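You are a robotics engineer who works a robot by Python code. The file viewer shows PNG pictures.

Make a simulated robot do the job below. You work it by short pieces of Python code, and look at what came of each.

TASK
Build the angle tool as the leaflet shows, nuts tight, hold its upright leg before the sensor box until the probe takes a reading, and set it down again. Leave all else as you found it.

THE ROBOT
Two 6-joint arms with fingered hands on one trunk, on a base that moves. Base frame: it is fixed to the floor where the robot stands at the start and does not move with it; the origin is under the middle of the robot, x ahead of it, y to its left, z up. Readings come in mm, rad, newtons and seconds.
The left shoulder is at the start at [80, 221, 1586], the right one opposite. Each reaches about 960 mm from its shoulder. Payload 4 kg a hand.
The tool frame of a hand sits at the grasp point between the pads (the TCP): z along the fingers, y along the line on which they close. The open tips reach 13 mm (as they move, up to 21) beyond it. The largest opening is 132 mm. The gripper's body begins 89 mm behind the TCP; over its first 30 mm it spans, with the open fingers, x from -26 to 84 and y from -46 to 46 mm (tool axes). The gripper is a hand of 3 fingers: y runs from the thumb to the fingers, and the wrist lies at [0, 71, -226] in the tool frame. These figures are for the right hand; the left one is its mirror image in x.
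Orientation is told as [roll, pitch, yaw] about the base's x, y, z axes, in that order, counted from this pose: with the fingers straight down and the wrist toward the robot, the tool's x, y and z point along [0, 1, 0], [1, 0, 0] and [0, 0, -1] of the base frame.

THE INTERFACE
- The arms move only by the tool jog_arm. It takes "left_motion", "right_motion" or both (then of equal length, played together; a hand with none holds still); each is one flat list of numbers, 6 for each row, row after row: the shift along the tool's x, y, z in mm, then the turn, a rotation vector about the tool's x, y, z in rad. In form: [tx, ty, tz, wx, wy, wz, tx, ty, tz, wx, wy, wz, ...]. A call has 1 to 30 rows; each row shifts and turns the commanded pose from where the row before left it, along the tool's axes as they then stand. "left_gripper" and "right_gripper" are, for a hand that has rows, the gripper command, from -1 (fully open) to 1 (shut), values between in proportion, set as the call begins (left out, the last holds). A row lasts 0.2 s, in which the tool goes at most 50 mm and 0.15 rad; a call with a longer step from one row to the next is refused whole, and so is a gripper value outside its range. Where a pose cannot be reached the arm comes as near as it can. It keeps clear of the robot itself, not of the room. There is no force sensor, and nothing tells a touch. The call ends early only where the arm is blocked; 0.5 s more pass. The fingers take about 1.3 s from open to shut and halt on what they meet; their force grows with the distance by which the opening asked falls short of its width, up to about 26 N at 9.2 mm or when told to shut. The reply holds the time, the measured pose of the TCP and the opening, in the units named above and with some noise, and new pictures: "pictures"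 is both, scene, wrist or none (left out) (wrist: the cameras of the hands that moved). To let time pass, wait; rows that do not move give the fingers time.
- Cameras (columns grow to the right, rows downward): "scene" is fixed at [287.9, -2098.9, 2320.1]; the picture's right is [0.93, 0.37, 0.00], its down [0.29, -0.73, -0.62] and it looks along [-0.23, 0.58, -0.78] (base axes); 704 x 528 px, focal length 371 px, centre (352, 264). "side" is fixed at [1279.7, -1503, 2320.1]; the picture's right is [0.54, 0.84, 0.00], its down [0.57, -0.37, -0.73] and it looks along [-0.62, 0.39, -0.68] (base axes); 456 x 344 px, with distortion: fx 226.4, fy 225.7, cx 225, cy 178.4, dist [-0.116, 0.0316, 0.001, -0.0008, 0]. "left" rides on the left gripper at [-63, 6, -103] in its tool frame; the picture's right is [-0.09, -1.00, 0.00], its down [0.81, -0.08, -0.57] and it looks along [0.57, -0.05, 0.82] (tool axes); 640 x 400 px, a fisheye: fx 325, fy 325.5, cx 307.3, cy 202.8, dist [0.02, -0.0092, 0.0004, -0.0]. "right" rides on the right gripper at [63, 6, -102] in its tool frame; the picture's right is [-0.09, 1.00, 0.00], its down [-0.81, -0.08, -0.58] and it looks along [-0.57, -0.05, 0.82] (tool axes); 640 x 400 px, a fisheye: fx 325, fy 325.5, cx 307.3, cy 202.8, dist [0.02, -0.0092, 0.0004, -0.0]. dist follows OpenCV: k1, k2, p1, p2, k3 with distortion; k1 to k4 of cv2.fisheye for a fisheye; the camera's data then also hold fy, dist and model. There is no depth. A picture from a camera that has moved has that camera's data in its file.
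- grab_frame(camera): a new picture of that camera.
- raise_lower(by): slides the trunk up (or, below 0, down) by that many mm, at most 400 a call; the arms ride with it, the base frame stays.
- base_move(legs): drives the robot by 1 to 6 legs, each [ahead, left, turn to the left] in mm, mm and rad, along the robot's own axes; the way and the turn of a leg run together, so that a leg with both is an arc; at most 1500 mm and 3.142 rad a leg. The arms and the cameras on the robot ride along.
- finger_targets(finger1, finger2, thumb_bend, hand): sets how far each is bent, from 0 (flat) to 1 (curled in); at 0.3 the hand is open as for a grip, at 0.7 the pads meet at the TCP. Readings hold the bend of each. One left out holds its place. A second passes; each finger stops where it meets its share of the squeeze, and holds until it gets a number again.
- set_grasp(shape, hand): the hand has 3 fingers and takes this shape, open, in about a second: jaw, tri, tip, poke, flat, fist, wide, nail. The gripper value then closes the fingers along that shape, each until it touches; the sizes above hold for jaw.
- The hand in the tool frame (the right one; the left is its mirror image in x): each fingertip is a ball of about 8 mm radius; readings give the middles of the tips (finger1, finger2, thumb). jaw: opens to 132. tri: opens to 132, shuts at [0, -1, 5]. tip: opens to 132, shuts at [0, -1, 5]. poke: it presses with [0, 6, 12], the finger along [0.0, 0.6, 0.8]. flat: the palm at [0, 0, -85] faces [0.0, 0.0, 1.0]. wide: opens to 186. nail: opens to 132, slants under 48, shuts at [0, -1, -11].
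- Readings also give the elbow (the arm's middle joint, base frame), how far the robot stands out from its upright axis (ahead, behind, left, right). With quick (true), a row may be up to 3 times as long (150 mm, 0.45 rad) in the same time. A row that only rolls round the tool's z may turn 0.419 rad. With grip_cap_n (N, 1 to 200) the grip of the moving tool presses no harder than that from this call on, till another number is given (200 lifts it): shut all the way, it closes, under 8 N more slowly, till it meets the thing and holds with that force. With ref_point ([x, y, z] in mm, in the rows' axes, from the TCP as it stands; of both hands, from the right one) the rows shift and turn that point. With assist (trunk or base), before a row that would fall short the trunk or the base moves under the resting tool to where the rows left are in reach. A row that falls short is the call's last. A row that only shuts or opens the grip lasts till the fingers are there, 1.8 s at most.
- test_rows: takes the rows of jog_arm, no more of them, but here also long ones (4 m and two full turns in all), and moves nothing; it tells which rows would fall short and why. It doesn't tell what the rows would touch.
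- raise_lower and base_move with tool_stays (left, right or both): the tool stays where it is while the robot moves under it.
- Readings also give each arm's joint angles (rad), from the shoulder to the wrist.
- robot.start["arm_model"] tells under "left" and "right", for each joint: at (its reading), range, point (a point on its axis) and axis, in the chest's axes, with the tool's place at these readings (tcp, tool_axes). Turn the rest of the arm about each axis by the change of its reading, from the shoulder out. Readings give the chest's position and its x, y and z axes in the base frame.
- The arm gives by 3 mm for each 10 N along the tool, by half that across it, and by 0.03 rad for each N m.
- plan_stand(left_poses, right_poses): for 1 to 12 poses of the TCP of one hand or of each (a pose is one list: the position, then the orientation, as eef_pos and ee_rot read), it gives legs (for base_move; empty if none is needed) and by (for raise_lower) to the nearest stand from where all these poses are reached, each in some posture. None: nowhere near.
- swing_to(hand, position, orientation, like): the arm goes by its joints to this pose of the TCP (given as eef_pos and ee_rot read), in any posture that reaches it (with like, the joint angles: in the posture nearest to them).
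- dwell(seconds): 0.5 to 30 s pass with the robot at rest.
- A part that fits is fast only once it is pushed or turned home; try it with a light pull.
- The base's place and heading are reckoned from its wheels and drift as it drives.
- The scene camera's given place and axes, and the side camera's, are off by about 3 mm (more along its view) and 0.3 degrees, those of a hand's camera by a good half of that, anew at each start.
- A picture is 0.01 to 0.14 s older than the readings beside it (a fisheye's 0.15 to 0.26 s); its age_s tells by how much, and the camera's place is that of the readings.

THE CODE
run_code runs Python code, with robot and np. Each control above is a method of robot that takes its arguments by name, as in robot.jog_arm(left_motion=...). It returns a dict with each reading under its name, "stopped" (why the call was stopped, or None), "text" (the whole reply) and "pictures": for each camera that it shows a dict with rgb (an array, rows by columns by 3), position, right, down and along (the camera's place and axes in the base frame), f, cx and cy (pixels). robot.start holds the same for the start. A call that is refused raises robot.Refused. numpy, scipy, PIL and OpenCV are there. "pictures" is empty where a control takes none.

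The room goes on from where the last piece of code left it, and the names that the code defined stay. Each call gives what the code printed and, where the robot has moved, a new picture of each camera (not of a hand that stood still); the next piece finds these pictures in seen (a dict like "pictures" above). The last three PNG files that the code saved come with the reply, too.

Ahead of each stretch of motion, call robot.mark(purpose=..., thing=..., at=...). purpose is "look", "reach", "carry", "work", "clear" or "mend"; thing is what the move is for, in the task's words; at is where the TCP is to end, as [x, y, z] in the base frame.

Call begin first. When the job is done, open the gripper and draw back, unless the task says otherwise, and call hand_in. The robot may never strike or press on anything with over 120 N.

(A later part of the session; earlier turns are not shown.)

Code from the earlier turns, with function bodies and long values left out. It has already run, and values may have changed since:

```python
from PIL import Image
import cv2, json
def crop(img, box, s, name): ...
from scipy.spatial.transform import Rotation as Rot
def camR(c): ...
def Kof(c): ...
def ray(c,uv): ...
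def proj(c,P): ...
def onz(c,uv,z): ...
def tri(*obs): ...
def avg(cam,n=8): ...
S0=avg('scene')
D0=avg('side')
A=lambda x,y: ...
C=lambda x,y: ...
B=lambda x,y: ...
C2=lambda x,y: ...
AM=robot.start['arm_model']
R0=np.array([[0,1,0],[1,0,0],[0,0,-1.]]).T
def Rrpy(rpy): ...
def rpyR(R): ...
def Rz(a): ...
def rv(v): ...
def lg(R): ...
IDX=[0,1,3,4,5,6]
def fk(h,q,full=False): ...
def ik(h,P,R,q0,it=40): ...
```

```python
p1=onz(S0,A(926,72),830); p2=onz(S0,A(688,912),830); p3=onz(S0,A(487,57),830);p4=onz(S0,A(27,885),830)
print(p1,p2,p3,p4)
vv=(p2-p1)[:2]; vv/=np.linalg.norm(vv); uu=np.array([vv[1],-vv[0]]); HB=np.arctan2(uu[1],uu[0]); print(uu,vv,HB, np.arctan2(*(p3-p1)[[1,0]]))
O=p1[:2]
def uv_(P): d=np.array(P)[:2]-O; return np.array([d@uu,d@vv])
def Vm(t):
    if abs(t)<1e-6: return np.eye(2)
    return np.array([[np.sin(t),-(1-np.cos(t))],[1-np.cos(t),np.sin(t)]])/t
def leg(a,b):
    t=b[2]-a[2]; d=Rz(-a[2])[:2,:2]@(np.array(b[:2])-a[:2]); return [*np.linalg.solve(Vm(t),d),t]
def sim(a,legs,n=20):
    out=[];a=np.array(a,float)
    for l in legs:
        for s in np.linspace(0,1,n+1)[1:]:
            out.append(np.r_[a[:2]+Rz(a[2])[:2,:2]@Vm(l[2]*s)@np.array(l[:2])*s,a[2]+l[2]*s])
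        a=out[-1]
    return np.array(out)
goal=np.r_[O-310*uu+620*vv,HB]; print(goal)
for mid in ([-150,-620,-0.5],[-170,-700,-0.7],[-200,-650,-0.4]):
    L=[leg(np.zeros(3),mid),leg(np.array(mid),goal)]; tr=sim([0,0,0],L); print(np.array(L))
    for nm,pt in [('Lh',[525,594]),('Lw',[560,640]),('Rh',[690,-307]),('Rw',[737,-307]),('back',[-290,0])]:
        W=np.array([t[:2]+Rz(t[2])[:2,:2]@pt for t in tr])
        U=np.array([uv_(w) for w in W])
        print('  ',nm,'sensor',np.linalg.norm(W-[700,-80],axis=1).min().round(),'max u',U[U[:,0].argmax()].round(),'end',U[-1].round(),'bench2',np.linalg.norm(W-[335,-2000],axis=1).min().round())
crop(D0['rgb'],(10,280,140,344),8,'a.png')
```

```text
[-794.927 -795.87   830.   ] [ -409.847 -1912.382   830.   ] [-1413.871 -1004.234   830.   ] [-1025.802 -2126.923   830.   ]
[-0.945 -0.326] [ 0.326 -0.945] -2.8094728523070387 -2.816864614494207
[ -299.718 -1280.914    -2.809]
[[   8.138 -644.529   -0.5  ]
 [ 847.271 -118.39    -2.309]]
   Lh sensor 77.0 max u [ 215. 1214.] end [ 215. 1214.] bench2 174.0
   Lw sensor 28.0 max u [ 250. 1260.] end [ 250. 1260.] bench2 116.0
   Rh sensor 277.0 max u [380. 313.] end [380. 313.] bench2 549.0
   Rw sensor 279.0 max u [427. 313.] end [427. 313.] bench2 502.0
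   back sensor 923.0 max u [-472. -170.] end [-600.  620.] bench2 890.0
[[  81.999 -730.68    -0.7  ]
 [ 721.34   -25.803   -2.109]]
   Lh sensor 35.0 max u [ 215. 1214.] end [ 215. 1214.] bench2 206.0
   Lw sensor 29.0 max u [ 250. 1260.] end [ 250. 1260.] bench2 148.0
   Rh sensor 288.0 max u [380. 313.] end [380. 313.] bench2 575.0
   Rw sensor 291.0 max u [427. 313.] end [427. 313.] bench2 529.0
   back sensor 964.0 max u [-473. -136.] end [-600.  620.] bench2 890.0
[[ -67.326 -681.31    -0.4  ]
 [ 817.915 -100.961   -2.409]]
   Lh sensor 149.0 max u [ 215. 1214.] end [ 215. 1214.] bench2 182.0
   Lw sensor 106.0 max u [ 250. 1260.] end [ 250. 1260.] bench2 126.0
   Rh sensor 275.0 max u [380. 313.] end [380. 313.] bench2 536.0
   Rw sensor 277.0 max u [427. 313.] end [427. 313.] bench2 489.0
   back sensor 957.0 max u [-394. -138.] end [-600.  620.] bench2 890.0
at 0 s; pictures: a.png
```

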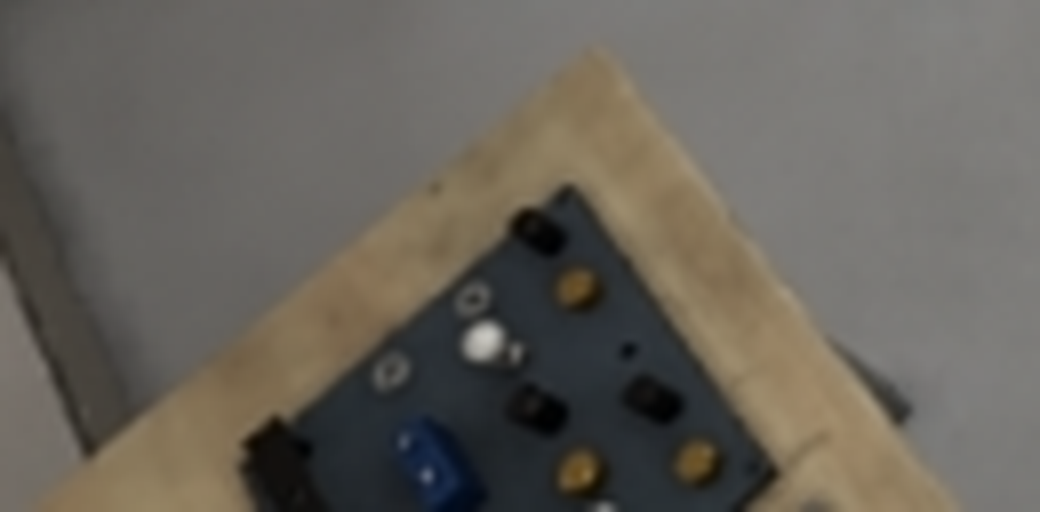

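```python
for mid in ([-220,-650,-0.15],[-230,-750,-0.25],[-260,-800,-0.3],[-250,-900,-0.35]):
    L=[leg(np.zeros(3),mid),leg(np.array(mid),goal)]; tr=sim([0,0,0],L); print(np.array(L))
    for nm,pt in [('Lh',[525,594]),('Lw',[560,640]),('Lh2',[525,520]),('Rh',[690,-307]),('Rw',[737,-307]),('back',[-290,0])]:
        W=np.array([t[:2]+Rz(t[2])[:2,:2]@pt for t in tr])
        U=np.array([uv_(w) for w in W])
        print('  ',nm,'sensor',np.linalg.norm(W-[700,-80],axis=1).min().round(),'max u',U[U[:,0].argmax()].round(),'end',U[-1].round(),'bench2',np.linalg.norm(W-[335,-2000],axis=1).min().round())
    print('   centre max u',np.array([uv_(t) for t in tr])[:,0].max())
```

```text
[[-170.837 -665.281   -0.15 ]
 [ 850.424 -187.269   -2.659]]
   Lh sensor 267.0 max u [ 215. 1214.] end [ 215. 1214.] bench2 153.0
   Lw sensor 209.0 max u [ 250. 1260.] end [ 250. 1260.] bench2 98.0
   Lh2 sensor 280.0 max u [ 215. 1140.] end [ 215. 1140.] bench2 223.0
   Rh sensor 266.0 max u [380. 313.] end [380. 313.] bench2 486.0
   Rw sensor 267.0 max u [427. 313.] end [427. 313.] bench2 440.0
   back sensor 970.0 max u [-334.  -85.] end [-600.  620.] bench2 890.0
   centre max u -309.99999999999994
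[[-135.051 -774.84    -0.25 ]
 [ 704.84  -122.173   -2.559]]
   Lh sensor 225.0 max u [ 215. 1214.] end [ 215. 1214.] bench2 172.0
   Lw sensor 189.0 max u [ 250. 1260.] end [ 250. 1260.] bench2 117.0
   Lh2 sensor 226.0 max u [ 215. 1140.] end [ 215. 1140.] bench2 225.0
   Rh sensor 275.0 max u [380. 313.] end [380. 313.] bench2 468.0
   Rw sensor 276.0 max u [427. 313.] end [427. 313.] bench2 421.0
   back sensor 998.0 max u [-307.  -19.] end [-600.  620.] bench2 890.0
   centre max u -310.0
[[-138.047 -832.991   -0.3  ]
 [ 633.943  -62.621   -2.509]]
   Lh sensor 214.0 max u [ 215. 1214.] end [ 215. 1214.] bench2 180.0
   Lw sensor 177.0 max u [ 250. 1260.] end [ 250. 1260.] bench2 122.0
   Lh2 sensor 218.0 max u [ 215. 1140.] end [ 215. 1140.] bench2 243.0
   Rh sensor 280.0 max u [381. 403.] end [380. 313.] bench2 475.0
   Rw sensor 281.0 max u [428. 409.] end [427. 313.] bench2 428.0
   back sensor 998.0 max u [-270.    7.] end [-600.  620.] bench2 890.0
   centre max u -310.0
[[ -89.943 -934.544   -0.35 ]
 [ 497.614  -60.431   -2.459]]
   Lh sensor 175.0 max u [ 215. 1214.] end [ 215. 1214.] bench2 180.0
   Lw sensor 137.0 max u [ 250. 1260.] end [ 250. 1260.] bench2 128.0
   Lh2 sensor 182.0 max u [ 215. 1140.] end [ 215. 1140.] bench2 236.0
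   Rh sensor 286.0 max u [387. 401.] end [380. 313.] bench2 422.0
   Rw sensor 288.0 max u [434. 407.] end [427. 313.] bench2 375.0
   back sensor 996.0 max u [-256.   93.] end [-600.  620.] bench2 890.0
   centre max u -310.0
at 0 s; pictures: none, as the robot has not moved
```

```python
mid=np.array([-230,-700,-0.15])
robot.mark(purpose='reach',thing='the bench with the leaflet and the parts',at=[-970,-1190,986])
r=robot.base_move(legs=[leg(np.array(robot.start['robot x, y, heading']),mid)])
print(r['text'])
b=np.array(r['robot x, y, heading'])
if r['stopped'] is None and np.linalg.norm(b[:2]-mid[:2])<25:
    r=robot.base_move(legs=[leg(b,goal)]); print(r['text'])
```

```text
time: 4.6
left_eef_pos: [304.8, -208.6, 985.4]
left_ee_rot: [-0.002, 0.002, -0.168]
left_grip_width: 131.7
left_shape: jaw
left_bend: [0.3, 0.3, 0.3]
left_fingertips: [[-12.1, 74.2, 5.6], [12.3, 73.6, 4.6], [-0.4, -74.9, 3.7]]
left_joint angles: [0.714, 0.567, 0.0, 0.887, -0.475, -1.974, -0.785]
left_elbow: [85.7, -397.1, 1290.8]
right_eef_pos: [315.8, -1123.0, 986.7]
right_ee_rot: [-0.001, 0.003, -0.169]
right_grip_width: 131.9
right_shape: jaw
right_bend: [0.3, 0.3, 0.3]
right_fingertips: [[11.8, 73.7, 5.0], [-11.5, 73.7, 4.2], [-0.2, -74.5, 4.4]]
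right_joint angles: [0.145, 0.728, 0.0, 0.602, -0.103, -2.019, -0.155]
right_elbow: [72.8, -1033.2, 1330.7]
trunk travel left (down, up): [-839.0, 1.0]
robot x, y, heading: [-231.0, -720.4, -0.164]
stands out: [737.0, 290.0, 649.0, 352.0]
chest position: [-226.0, -718.9, 1586.6]
chest axes: [[0.9859, -0.1676, -0.003], [0.1676, 0.9859, 0.0], [0.0029, -0.0005, 1.0]]
time: 11.4
left_eef_pos: [-556.0, -1965.5, 985.1]
left_ee_rot: [-0.001, 0.002, -2.858]
left_grip_width: 131.7
left_shape: jaw
left_bend: [0.3, 0.3, 0.3]
left_fingertips: [[-12.1, 74.2, 5.6], [12.3, 73.6, 4.6], [-0.4, -74.9, 3.7]]
left_joint angles: [0.714, 0.565, 0.0, 0.888, -0.475, -1.974, -0.785]
left_elbow: [-439.6, -1704.9, 1289.6]
right_eef_pos: [-964.9, -1145.3, 986.1]
right_ee_rot: [-0.002, 0.002, -2.862]
right_grip_width: 131.9
right_shape: jaw
right_bend: [0.3, 0.3, 0.3]
right_fingertips: [[11.8, 73.7, 5.0], [-11.5, 73.7, 4.2], [-0.2, -74.5, 4.4]]
right_joint angles: [0.145, 0.728, 0.0, 0.602, -0.103, -2.021, -0.155]
right_elbow: [-710.8, -1121.6, 1335.4]
trunk travel left (down, up): [-839.0, 1.0]
robot x, y, heading: [-295.3, -1272.4, -2.855]
stands out: [737.0, 290.0, 650.0, 351.0]
chest position: [-301.1, -1274.1, 1585.6]
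chest axes: [[-0.9605, -0.2782, -0.0027], [0.2782, -0.9605, -0.001], [-0.0023, -0.0017, 1.0]]
cut short: leg 1
at 11 s; pictures: scene, right, left, side
```

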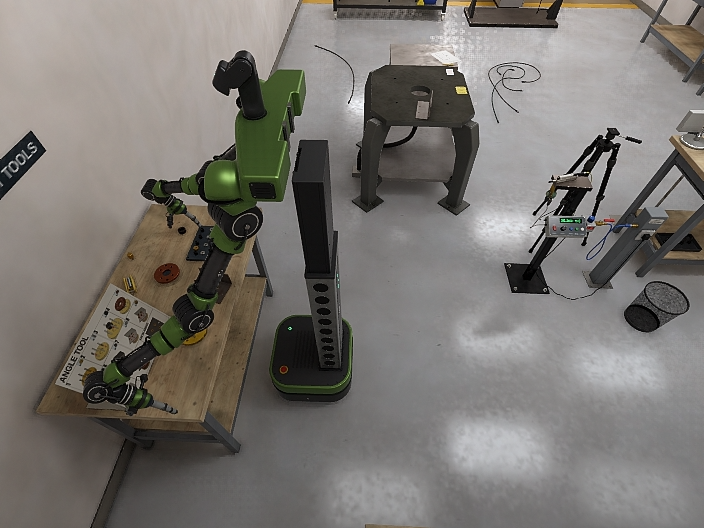

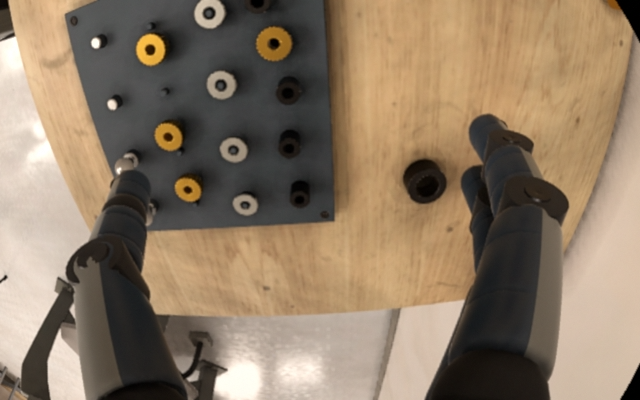

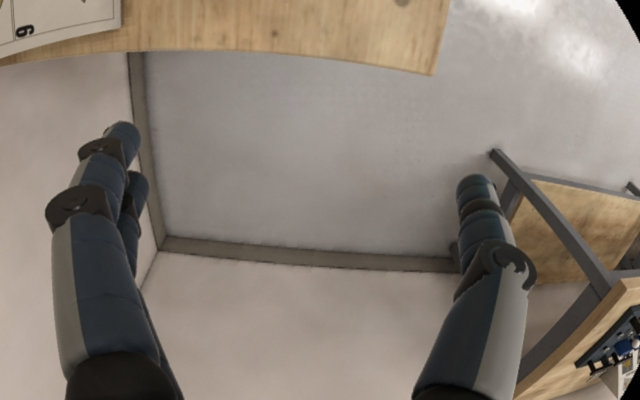

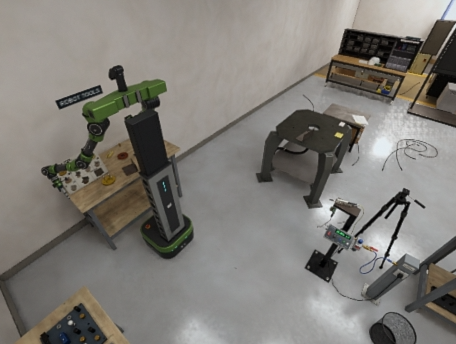

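```python
print(r['stopped'], r.keys())
S1=avg('scene',4); RC0=avg('right',4); LC0=avg('left',4)
a=Image.fromarray(S0['rgb']).crop((30,190,290,440)).resize((780,750),Image.LANCZOS); b_=Image.fromarray(S1['rgb']).crop((30,190,290,440)).resize((780,750),Image.LANCZOS)
im=Image.new('RGB',(1560,750)); im.paste(a,(0,0)); im.paste(b_,(780,0)); im.save('a.png')
crop(RC0['rgb'],(50,0,460,250),3.5,'b.png')
print({a:b for a,b in RC0.items() if a!='rgb'})
```

```text
None dict_keys(['stopped', 'text', 'time', 'left_eef_pos', 'left_ee_rot', 'left_grip_width', 'left_shape', 'left_bend', 'left_fingertips', 'left_joint angles', 'left_elbow', 'right_eef_pos', 'right_ee_rot', 'right_grip_width', 'right_shape', 'right_bend', 'right_fingertips', 'right_joint angles', 'right_elbow', 'trunk travel left (down, up)', 'robot x, y, heading', 'stands out', 'chest position', 'chest axes', 'cut short', 'pictures'])
{'position': array([ -951.1, -1210. ,  1089.5]), 'right': array([-0.982, -0.189, -0.002]), 'down': array([-0.155,  0.802,  0.577]), 'along': array([-0.107,  0.567, -0.817]), 'f': 325.0, 'cx': 307.3, 'cy': 202.8, 'fy': 325.5, 'dist': array([ 0.02 , -0.009,  0.   , -0.   ]), 'model': 'fisheye', 'age_s': 0.181}
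at 11 s; pictures: a.png, b.png
```

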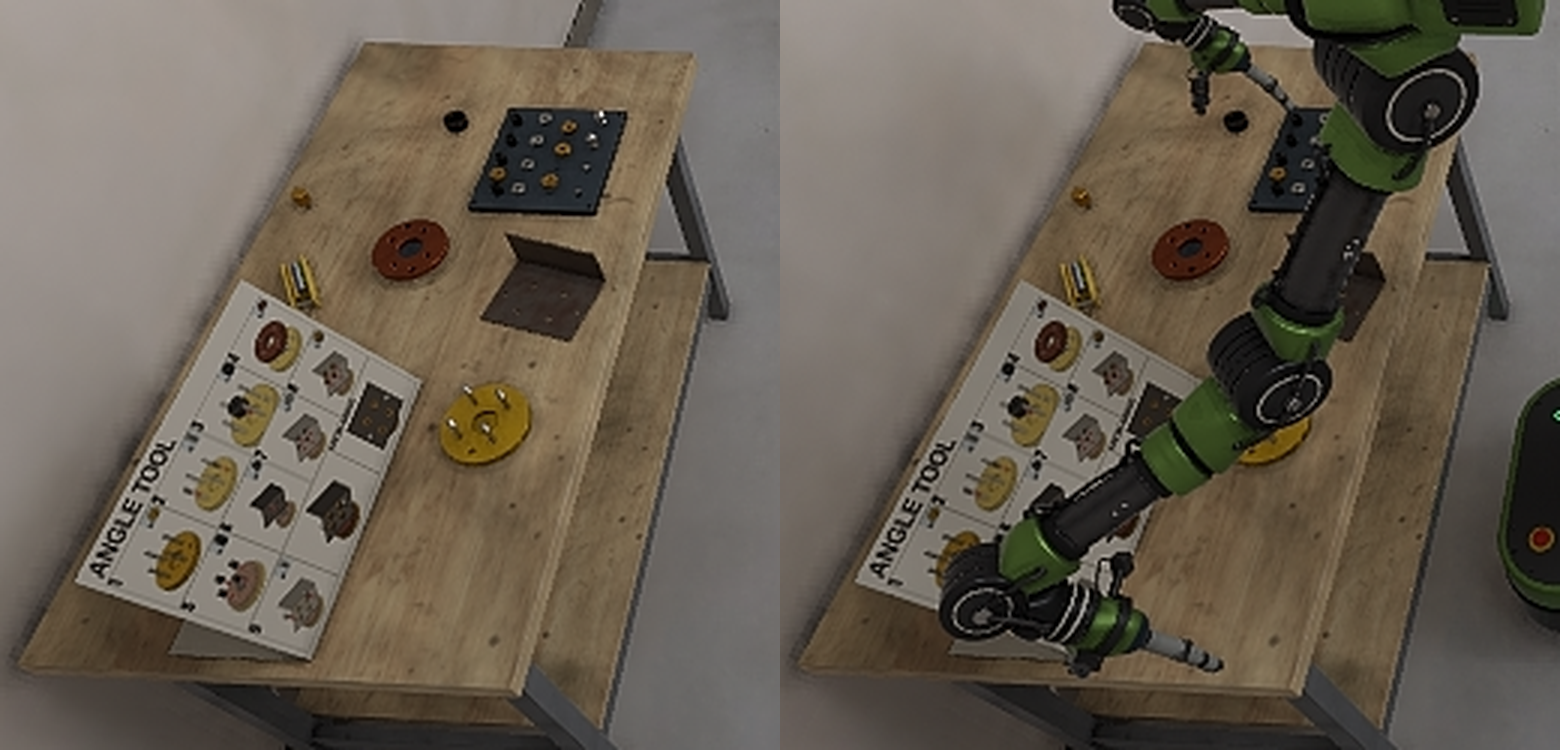

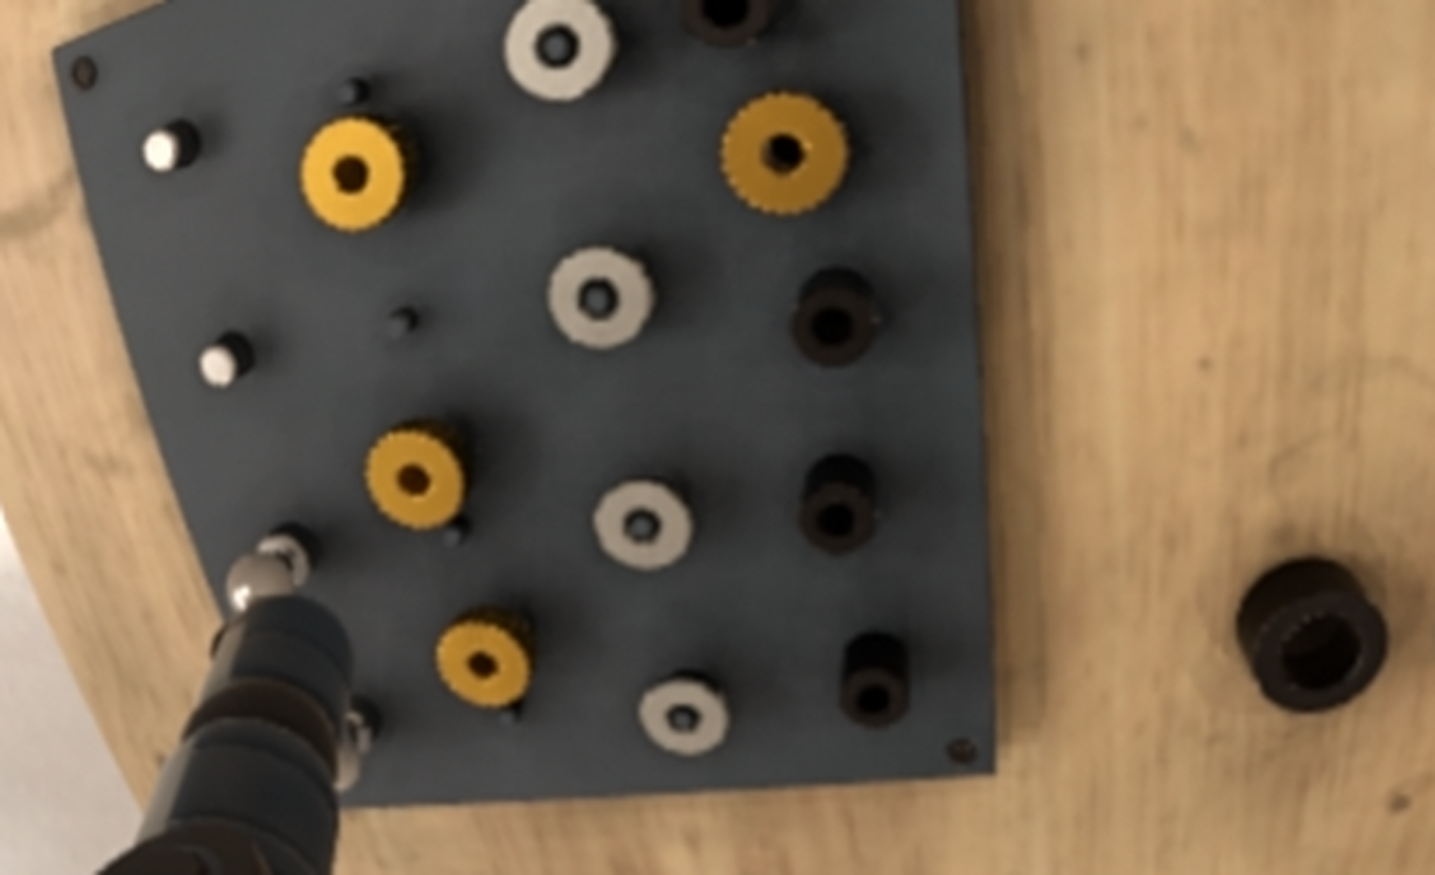

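```python
class G: pass
g=G(); g.r=r
def setW(r):
    b=np.array(r['robot x, y, heading']); g.b=np.array([b[0],b[1],0]); g.R=Rz(b[2])
setW(r)
def toW(P): return (np.array(P,float)-g.b)@g.R
def frW(P): return np.array(P,float)@g.R.T+g.b
def camW(c):
    c=dict(c); c['position']=toW(c['position'])
    for k in ('right','down','along'): c[k]=np.array(c[k])@g.R
    return c
def pose(h,r=None):
    r=r or g.r; return toW(r[h+'_eef_pos']), g.R.T@Rrpy(r[h+'_ee_rot'])
def shot(cam,n=4):
    fs=[];ps=[];Rs=[];hp=[];hR=[]
    for i in range(n):
        rr=robot.grab_frame(camera=cam); c=camW(rr['pictures'][cam]); fs.append(c['rgb'].astype(float)); ps.append(c['position']); Rs.append(camR(c))
    c['rgb']=np.clip(np.mean(fs,0),0,255).astype(np.uint8); c['position']=np.mean(ps,0)
    R=Rot.from_matrix(np.array(Rs)).mean().as_matrix(); c['right'],c['down'],c['along']=R.T
    g.last=rr; g.ps=np.array(ps); g.Rs=Rs
    return c
RC0=shot('right',6); print(g.last['text']); print(g.ps.std(0), np.array([lg(R@g.Rs[0].T) for R in g.Rs]).std(0))
LC0=shot('left',4)
Tb=lambda x,y:(50+x/3.5-.5,y/3.5-.5)
w=np.array([onz(RC0,Tb(53,48),848),onz(RC0,Tb(995,773),848),onz(RC0,Tb(1318,655),850),onz(LC0,(121,28),832),onz(LC0,(433,75),830)])
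s=np.array([onz(S0,A(795,280),848),onz(S0,A(678,145),848),onz(S0,A(607,158),850),onz(S0,A(414,878),832),onz(S0,A(688,912),830)])
print(w); print(toW(s))
def fit2(a,b):
    ca,cb=a[:,:2].mean(0),b[:,:2].mean(0); H=(a[:,:2]-ca).T@(b[:,:2]-cb); t=np.arctan2(H[0,1]-H[1,0],H[0,0]+H[1,1]); R=Rz(t); tt=np.r_[cb-R[:2,:2]@ca,0]; return R,tt,t
Rs_,ts_,t_=fit2(s,w); print(t_, (s@Rs_.T+ts_-w))
def fixW(c):
    c=dict(c); c['position']=Rs_@c['position']+ts_
    for k in ('right','down','along'): c[k]=Rs_@np.array(c[k])
    return c
SW=fixW(S0); DW=fixW(D0)
for n,a,c in [('yellow',(648,563),(412,362)),('red',(548,330),(497,213)),('leaf TL',(100,775),(68,285)),('leaf TR',(323,375),(323,160)),('leaf BR',(562,510),(413,312)),('leaf BL',(414,878),(183,444)),('br1',(641,424),(491,291)),('br2',(758,454),(527,335)),('br3',(806,373),(587,305)),('br top',(675,312),(548,234))]:
    print(n,*tri((SW,A(*a)),(DW,C(*c))))
print(pose('left'),pose('right'))
```

```text
taken
[0. 0. 0.] [0. 0. 0.]
[[ 414.114 -206.183  848.   ]
 [ 617.438 -437.713  848.   ]
 [ 703.726 -406.069  850.   ]
 [ 602.935  547.264  832.   ]
 [ 343.307  572.085  830.   ]]
[[ 410.738 -184.005  848.   ]
 [ 642.678 -405.386  848.   ]
 [ 729.719 -370.9    850.   ]
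 [ 567.695  574.264  832.   ]
 [ 290.789  581.498  830.   ]]
2.787483655587952 [[-10.179   5.402  -0.   ]
 [  2.973   0.407   0.   ]
 [  5.854  -2.701   0.   ]
 [  8.756  -2.093  -0.   ]
 [ -7.403  -1.015   0.   ]]
yellow [474.573 208.893 845.357] [3.6, 3.6]
red [ 682.462 -101.536  865.105] [0.1, 0.1]
leaf TL [ 756.049  545.13  1093.611] [0.7, 0.7]
leaf TR [ 756.414  121.048 1079.203] [0.1, 0.1]
leaf BR [598.341 135.989 836.15 ] [1.5, 1.5]
leaf BL [603.758 549.105 845.738] [0.2, 0.2]
br1 [545.316  13.815 829.106] [3.0, 3.0]
br2 [399.342  43.94  821.421] [1.0, 1.0]
br3 [359.686 -58.844 840.646] [1.4, 1.4]
br top [ 517.828 -108.269  891.773] [3.2, 3.2]
(array([445.996, 591.134, 985.1  ]), array([[ 0.003,  1.   , -0.002],
       [ 1.   , -0.003, -0.001],
       [-0.001, -0.002, -1.   ]])) (array([ 606.359, -311.202,  986.1  ]), array([[ 0.007,  1.   , -0.002],
       [ 1.   , -0.007, -0.002],
       [-0.002, -0.002, -1.   ]]))
at 11 s; pictures: none, as the robot has not moved
```

```python
def slerp(Ra,Rb,s): return rv(lg(Rb@Ra.T)*s)@Ra
def mkpath(P0,R0_,wps,acc=16.,wmax=0.14):
    # wps: (P,R,vmax mm/row,blend mm); returns poses at row ends
    Ps=[np.array(P0,float)]+[np.array(w[0],float) for w in wps]; Rs=[R0_]+[w[1] for w in wps]
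    vs=[w[2] if len(w)>2 else 45 for w in wps]; bl=[w[3] if len(w)>3 else 25 for w in wps]
    n=len(wps); L=[max(np.linalg.norm(Ps[i+1]-Ps[i]),np.linalg.norm(lg(Rs[i+1]@Rs[i].T))*45/wmax*0.999*min(1,vs[i]/45),1e-3) for i in range(n)]
    def at(i,s): return Ps[i]+(Ps[i+1]-Ps[i])*s, slerp(Rs[i],Rs[i+1],s)
    D=[]
    bs=[0]+[min(bl[i],0.48*L[i],0.48*L[i+1]) for i in range(n-1)]+[0]
    for i in range(n):
        for s in np.linspace(bs[i]/L[i],1-bs[i+1]/L[i],30): D.append((*at(i,s),vs[i]))
        if i<n-1 and bs[i+1]>0:
            for t in np.linspace(0,1,14)[1:-1]:
                a=at(i,1-bs[i+1]/L[i]*(1-t)); b=at(i+1,bs[i+1]/L[i+1]*t)
                D.append((a[0]*(1-t)+b[0]*t,slerp(a[1],b[1],t),vs[i]*(1-t)+vs[i+1]*t))
    ds=np.array([max(np.linalg.norm(D[k+1][0]-D[k][0]),np.linalg.norm(lg(D[k+1][1]@D[k][1].T))*D[k][2]/wmax,1e-6) for k in range(len(D)-1)])
    v=np.array([d[2] for d in D],float); v[0]=min(v[0],4); v[-1]=min(v[-1],3)
    for k in range(1,len(v)): v[k]=min(v[k],np.sqrt(v[k-1]**2+2*acc*ds[k-1]))
    for k in range(len(v)-2,-1,-1): v[k]=min(v[k],np.sqrt(v[k+1]**2+2*acc*ds[k]))
    T=np.r_[0,np.cumsum(2*ds/(v[1:]+v[:-1]))]; N=max(1,int(np.ceil(T[-1]))); out=[]
    for t in np.linspace(0,T[-1],N+1)[1:]:
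        k=min(np.searchsorted(T,t)-1,len(D)-2); s=(t-T[k])/max(T[k+1]-T[k],1e-12)
        out.append((D[k][0]*(1-s)+D[k+1][0]*s,slerp(D[k][1],D[k+1][1],s)))
    return out
def torows(P,R,poses):
    rows=[]
    for p,r_ in poses:
        rows.append(np.r_[R.T@(p-P),lg(R.T@r_)]); P,R=p,r_
    return np.array(rows)
def chest():
    return toW(g.r['chest position']), g.R.T@np.array(g.r['chest axes']).T
def check(h,poses,q=None,dz=0):
    c,Rc=chest(); c=c+[0,0,dz]; q=np.array(q if q is not None else g.r[h+'_joint angles']); wm=9;we=0;dq=0
    for p,r_ in poses:
        q2,e,m=ik(h,Rc.T@(p-c),Rc.T@r_,q); dq=max(dq,np.abs(q2-q).max()); q=q2; wm=min(wm,m); we=max(we,e)
    return dict(margin=round(wm,2),err=round(we,3),dq=round(dq,2),q=q.round(2))
def st(h):
    P,R=pose(h); r=g.r
    print(h,'t',r['time'],'P',P.round(1),'rpy',rpyR(R).round(3),'w',r[h+'_grip_width'],'stopped',r['stopped'],{k:r[k] for k in r if k not in KEYS})
KEYS=set(robot.start.keys())
def go(left=None,right=None,lg_=None,rg=None,dry=False,cap=None,pad=0,**kw):
    rows={}
    for h,w in (('left',left),('right',right)):
        if w is None: continue
        P,R=pose(h); ps=mkpath(P,R,w,**kw); rows[h]=torows(P,R,ps)
        if dry: print(h,len(ps),check(h,ps))
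    if dry: return
    n=max(len(x) for x in rows.values())+pad
    for h in rows: rows[h]=np.r_[rows[h],np.zeros((n-len(rows[h]),6))]
    for k in range(0,n,30):
        a={h+'_motion':[round(float(x),5) for x in rows[h][k:k+30].ravel()] for h in rows}
        if lg_ is not None: a['left_gripper']=lg_
        if rg is not None: a['right_gripper']=rg
        if cap is not None: a['grip_cap_n']=cap
        g.r=robot.jog_arm(**a)
        if g.r['stopped']: break
    for h in rows: st(h)
def mark(p,thing,at): robot.mark(purpose=p,thing=thing,at=[round(float(x),1) for x in frW(at)])
def Y(yaw,pitch=0,roll=0): return rv([roll,0,0])@rv([0,pitch,0])@Rrpy([0,0,yaw])
def yawrange(h,P,dz):
    c,Rc=chest(); c=c+[0,0,dz]; s=''
    for y in np.arange(-3,3.01,0.25):
        best=-9
        for q0 in ([0,0.4,0,0.9,0,-1.6,-y*0.8*(1 if h=='right' else -1)],):
            q,e,m=ik(h,Rc.T@(np.array(P)-c),Rc.T@Y(y),q0)
            if e<1e-3: best=max(best,min(m,q[3]-0.2))
        s+='#' if best>0.1 else ('+' if best>0 else '.')
    return s
for dz in (-60,-120,-180):
    print(dz)
    for n,P in [('base',[475,209,850]),('base hi',[475,209,930]),('mid',[450,60,850]),('bush',[704,-406,850]),('red',[682,-101,860]),('dowel',[430,-230,860]),('sleeve',[600,-400,860]),('tray hi',[600,-300,930]),('brk',[440,-80,880])]:
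        print('  %8s'%n,yawrange('right',P,dz),yawrange('left',P,dz))
for dz in (0,-120):
  for y in (420,250):
    P,R=pose('left'); print(check('left',mkpath(P,R,[([540,y,1030],Y(-1.57,-0.3))]),dz=dz))
```

```text
-60
      base ....####................# #########+.....+########+
   base hi ....#######.........##### +######+.........+######+
       mid ...##########++++######## #######++....+#########..
      bush ......................... .........................
       red .###..................### .........................
     dowel ########+.......+#######+ ##+............######....
    sleeve ######..........+######.. .........................
   tray hi ########+.....++########. .........................
       brk ..########........####### ######++....+#########...
-120
      base ....######+..........#### #######+.........#######+
   base hi ....########++...+++##### +#####+...........+#####+
       mid ...########+.......+##### ######+........+#######..
      bush ##..................+##+. .........................
       red .######.............##### ......................#..
     dowel #######+.........+######+ #####........########....
    sleeve #########....##########.. .........................
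   tray hi #######.........+#######. .........................
       brk ..######+..........+##### #####.........+#######...
-180
      base ....#########......###### +#####+...........######+
   base hi ....######+.........+#### +####+.............+####.
       mid ...#######..........+#### #####+..........+######..
      bush ####..............#####+. .........................
       red .########.........####### ##.................###+..
     dowel +#####+...........+#####+ #####+......+########....
    sleeve ######+........+#######.. .........................
   tray hi ######...........+######. ...................+#+...
       brk ..######............##### ####...........+#####+...
{'margin': np.float64(0.05), 'err': np.float64(0.0), 'dq': np.float64(0.1), 'q': array([ 0.33,  0.08,  0.  ,  1.68, -0.59, -1.3 , -1.76])}
{'margin': np.float64(0.03), 'err': np.float64(0.0), 'dq': np.float64(0.14), 'q': array([-0.1 ,  0.03,  0.  ,  1.74, -0.72, -1.57, -1.44])}
{'margin': np.float64(-0.26), 'err': np.float64(0.0), 'dq': np.float64(0.39), 'q': array([ 0.33,  0.17,  0.  ,  1.94, -0.57, -1.59, -1.95])}
{'margin': np.float64(-0.27), 'err': np.float64(0.0), 'dq': np.float64(0.4), 'q': array([-0.1 ,  0.12,  0.  ,  2.  , -0.75, -1.82, -1.67])}
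at 11 s; pictures: none, as the robot has not moved
```

```python
mark('look','the leaflet',[545,400,1030])
go(left=[([545,400,1030],Y(-1.57,-0.3))])
L1=shot('left',6)
Image.fromarray(L1['rgb'][::-1,::-1]).resize((1600,1000),Image.LANCZOS).save('a.png')
```

```text
left t 15.5 P [ 544.1  398.4 1031.7] rpy [ 0.297 -0.003 -1.572] w 131.7 stopped None {"left joints allow a turn about the tool's z of": [1.047, -1.047]}
at 15 s; pictures: scene, left, side, a.png
```

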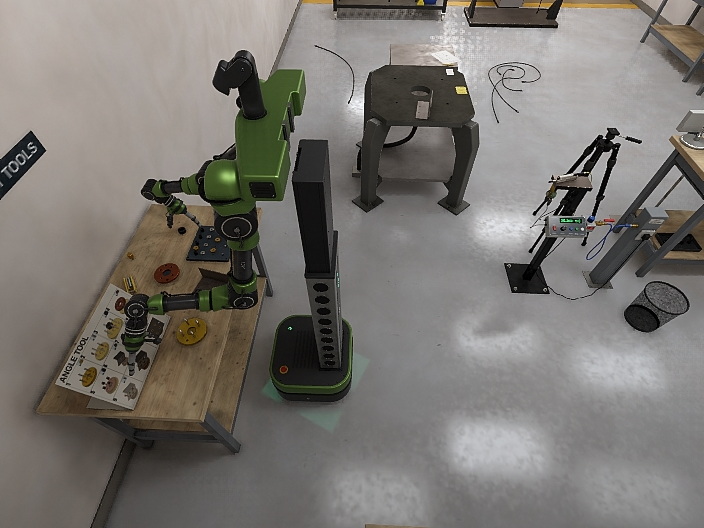

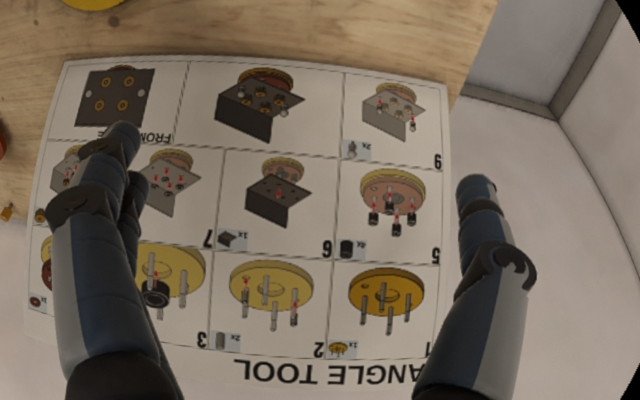

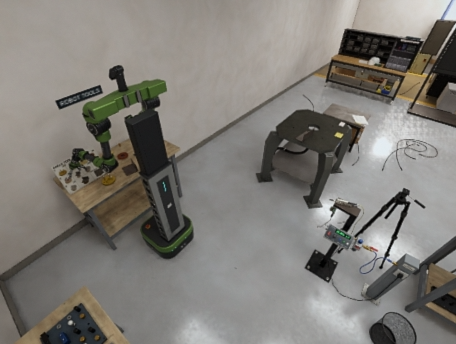

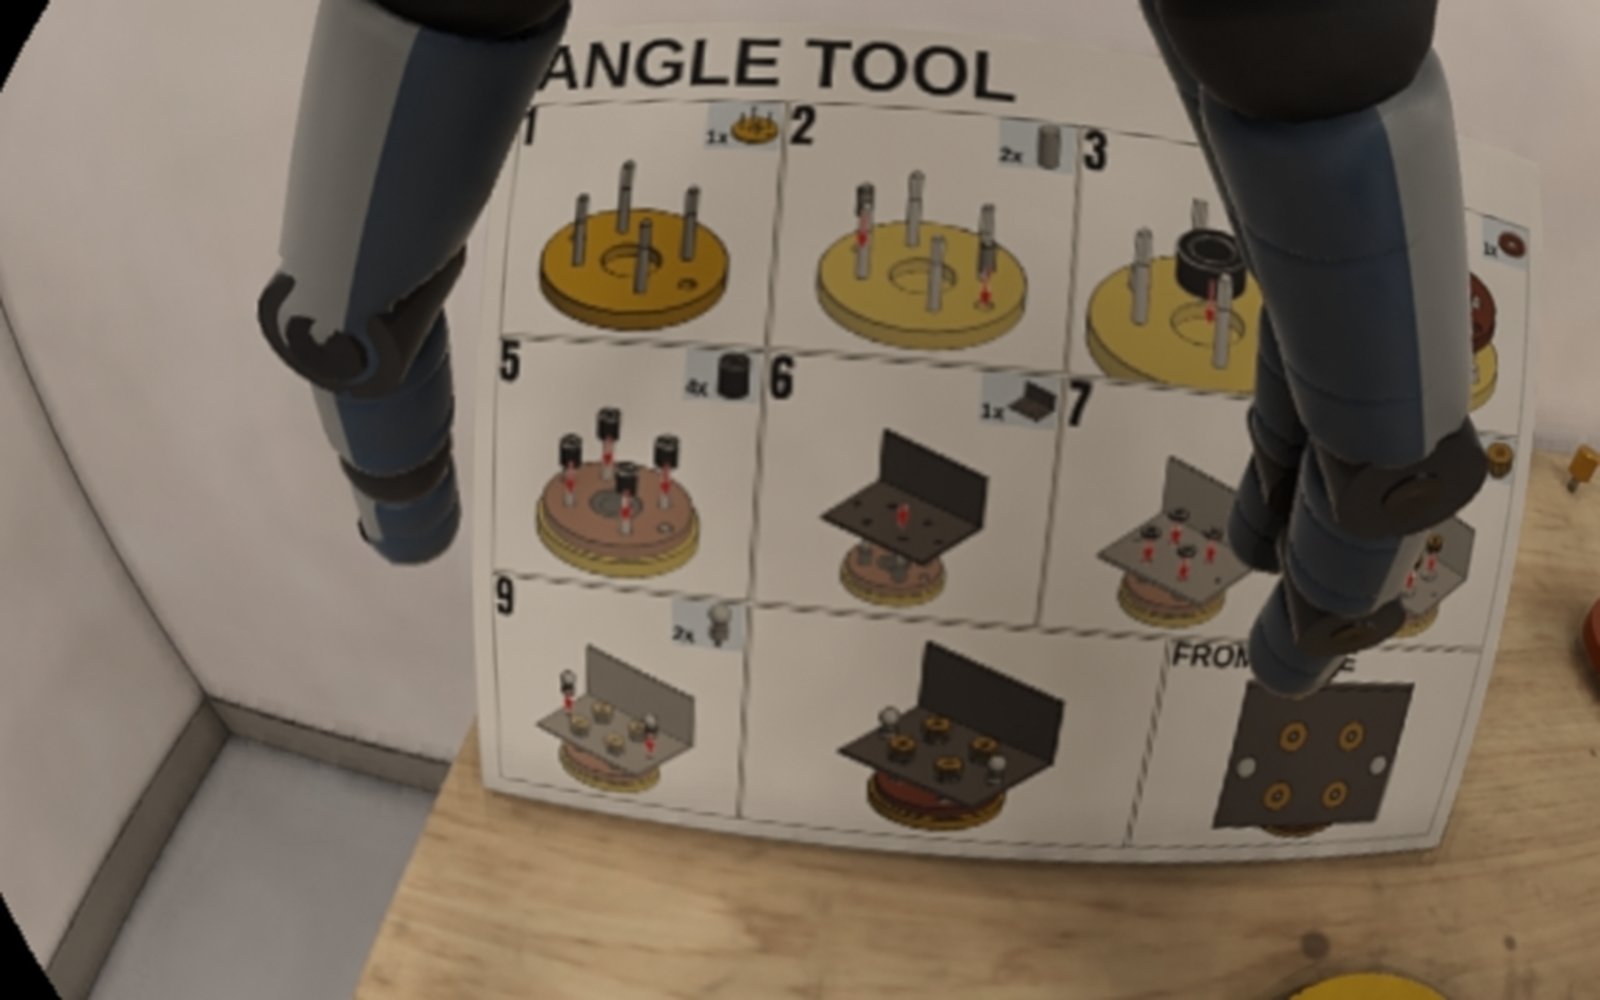

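```python
def lcrop(c,box,s,name,flip=True,gain=1.0):
    im=c['rgb'][::-1,::-1] if flip else c['rgb']
    crop(np.clip(im.astype(float)*gain,0,255).astype(np.uint8),box,s,name)
lcrop(L1,(190,30,500,250),5,'a.png',gain=1.4)
mark('look','the leaflet',[565,215,1015])
go(left=[([565,215,1015],Y(-1.57,-0.25))])
L2=shot('left',8)
lcrop(L2,(140,0,520,400),3.2,'b.png',gain=1.4)
```

```text
left t 17.4 P [ 564.9  214.2 1017. ] rpy [ 0.258  0.007 -1.567] w 131.7 stopped None {"left joints allow a turn about the tool's z of": [1.396, -0.698]}
at 17 s; pictures: scene, left, side, a.png, b.png
```

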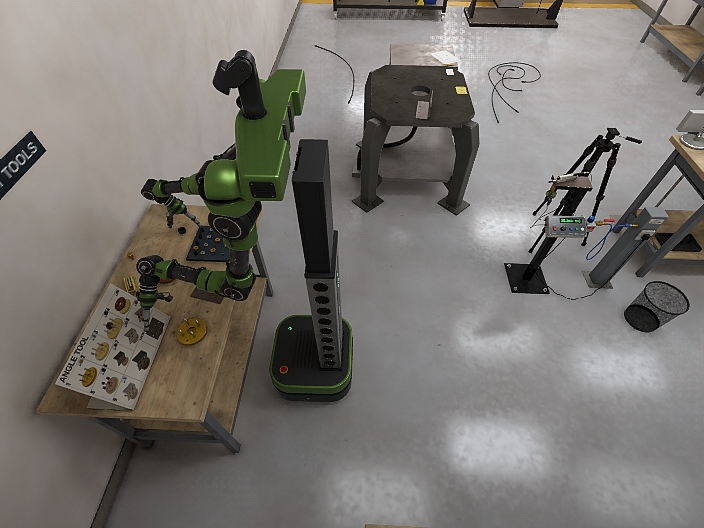

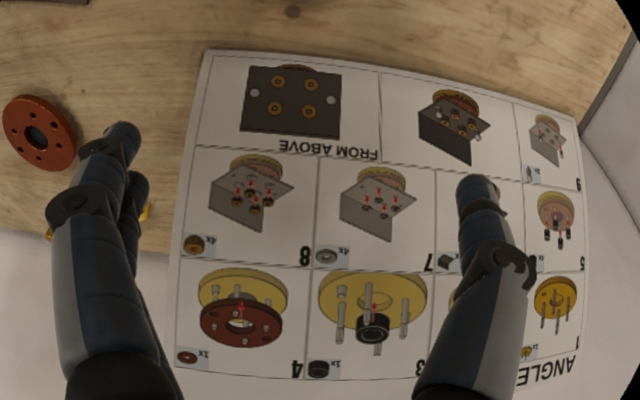

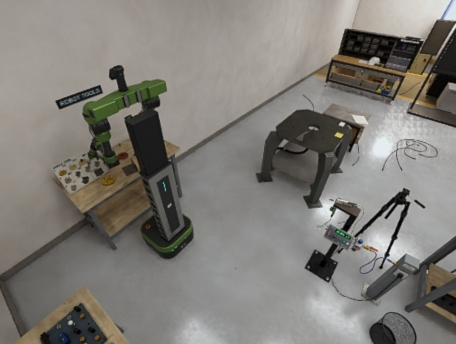

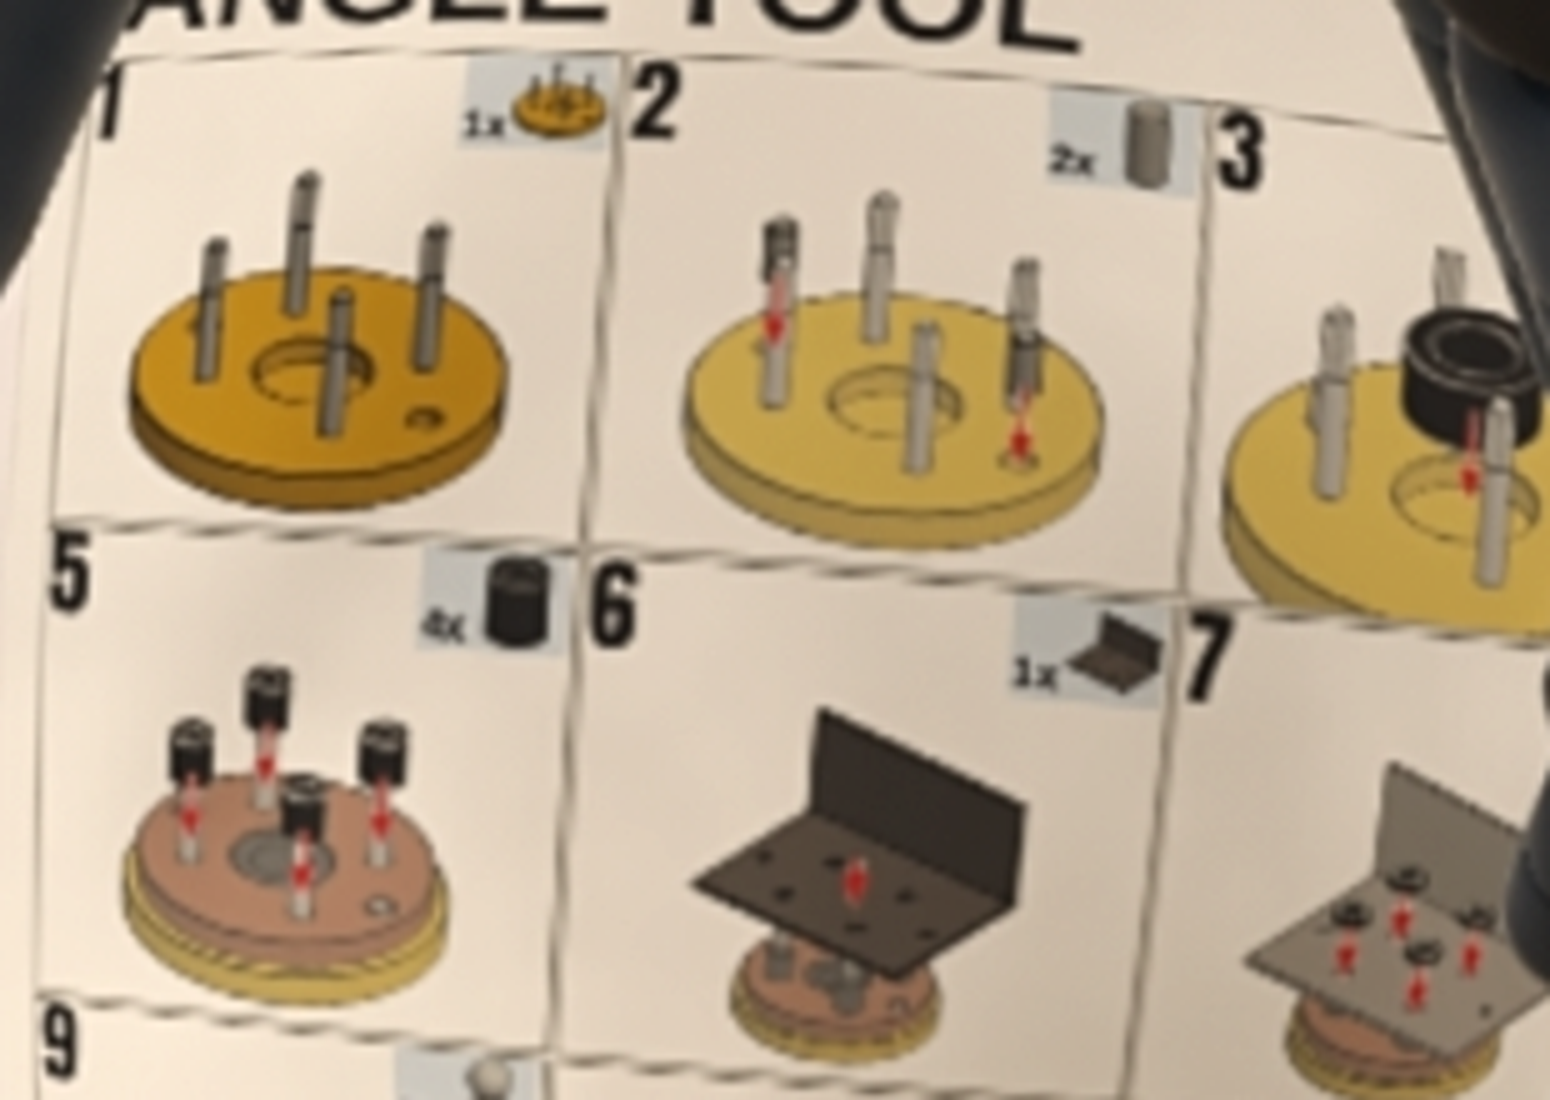

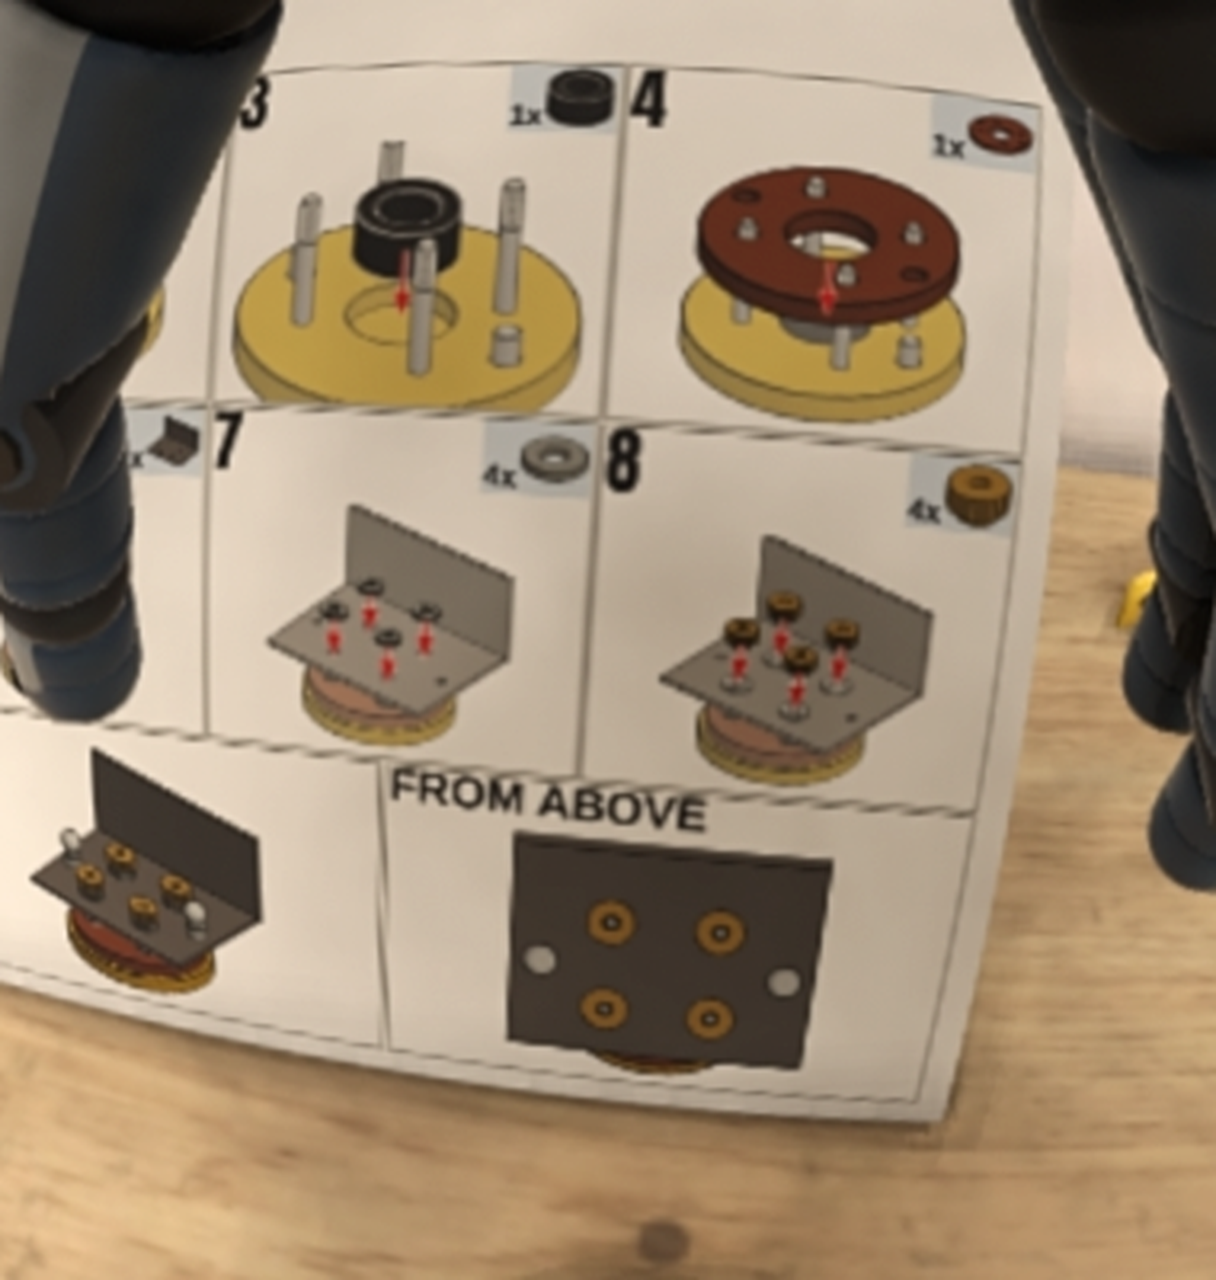

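```python
Bb=lambda x,y:(115+x/8-.5,215+y/8-.5)
for n,a,s_ in [('dowel1',(162,150),(862,312)),('dowel2',(218,366),(884,243)),('nut1',(352,173),(785,277)),('nut2',(415,478),(820,195)),('nut3',(484,662),(838,135)),('nut4',(785,153),(648,258)),('w1',(557,46),(702,299)),('w2',(599,297),(727,235)),('w3',(642,524),(752,173)),('w4',(683,715),(773,113)),('s2',(832,324),(652,218)),('s3',(836,518),(682,170)),('s4',(874,697),(697,115)),('ball1',(258,585),(897,163)),('bush',(1318,655),(536,118))]:
    print(n,onz(RC0,Tb(*a),860).round(1),*tri((RC0,Tb(*a)),(SW,Bb(*s_))))
Pl,Rl=pose('left'); Pr,Rr=pose('right')
go(left=[([395,325,1010],Y(-2.45))],right=[([440,-235,1045],Y(-1.57))],dry=True)
```

```text
dowel1 [ 448.1 -241.1  860. ] [ 442.514 -239.805  850.422] [1.5, 1.5]
dowel2 [ 446.7 -293.9  860. ] [ 441.566 -295.51   852.891] [0.1, 0.1]
nut1 [ 494.2 -258.9  860. ] [ 495.007 -258.506  860.863] [0.4, 0.4]
nut2 [ 489.8 -330.4  860. ] [ 490.226 -330.106  860.83 ] [0.0, 0.0]
nut3 [ 492.4 -381.5  860. ] [ 491.706 -383.113  860.427] [1.7, 1.7]
nut4 [ 585.4 -271.8  860. ] [ 586.468 -270.714  863.85 ] [0.9, 0.9]
w1 [ 543.8 -242.8  860. ] [ 544.44  -241.737  858.371] [1.5, 1.5]
w2 [ 542.8 -296.   860. ] [ 543.097 -295.606  859.342] [0.7, 0.7]
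w3 [ 541.6 -349.3  860. ] [ 541.294 -349.764  859.616] [0.3, 0.3]
w4 [ 540.4 -402.4  860. ] [ 540.413 -402.683  861.346] [1.0, 1.0]
s2 [ 590.3 -308.3  860. ] [ 592.202 -305.157  865.671] [2.1, 2.1]
s3 [ 585.7 -352.8  860. ] [ 586.629 -350.264  862.905] [1.2, 1.2]
s4 [ 588.8 -401.6  860. ] [ 589.381 -397.712  865.289] [0.3, 0.3]
ball1 [ 435.7 -351.7  860. ] [ 441.565 -349.34   869.588] [2.0, 2.0]
bush [ 699.9 -399.4  860. ] [ 700.711 -398.736  859.609] [1.1, 1.1]
left 9 {'margin': np.float64(0.37), 'err': np.float64(0.0), 'dq': np.float64(0.2), 'q': array([ 0.24, -0.31,  0.  ,  2.04, -0.32, -1.11, -2.63])}
right 14 {'margin': np.float64(-0.23), 'err': np.float64(0.0), 'dq': np.float64(0.17), 'q': array([ 0.22, -0.02,  0.  ,  1.87,  0.73, -1.93,  1.59])}
at 17 s; pictures: none, as the robot has not moved
```

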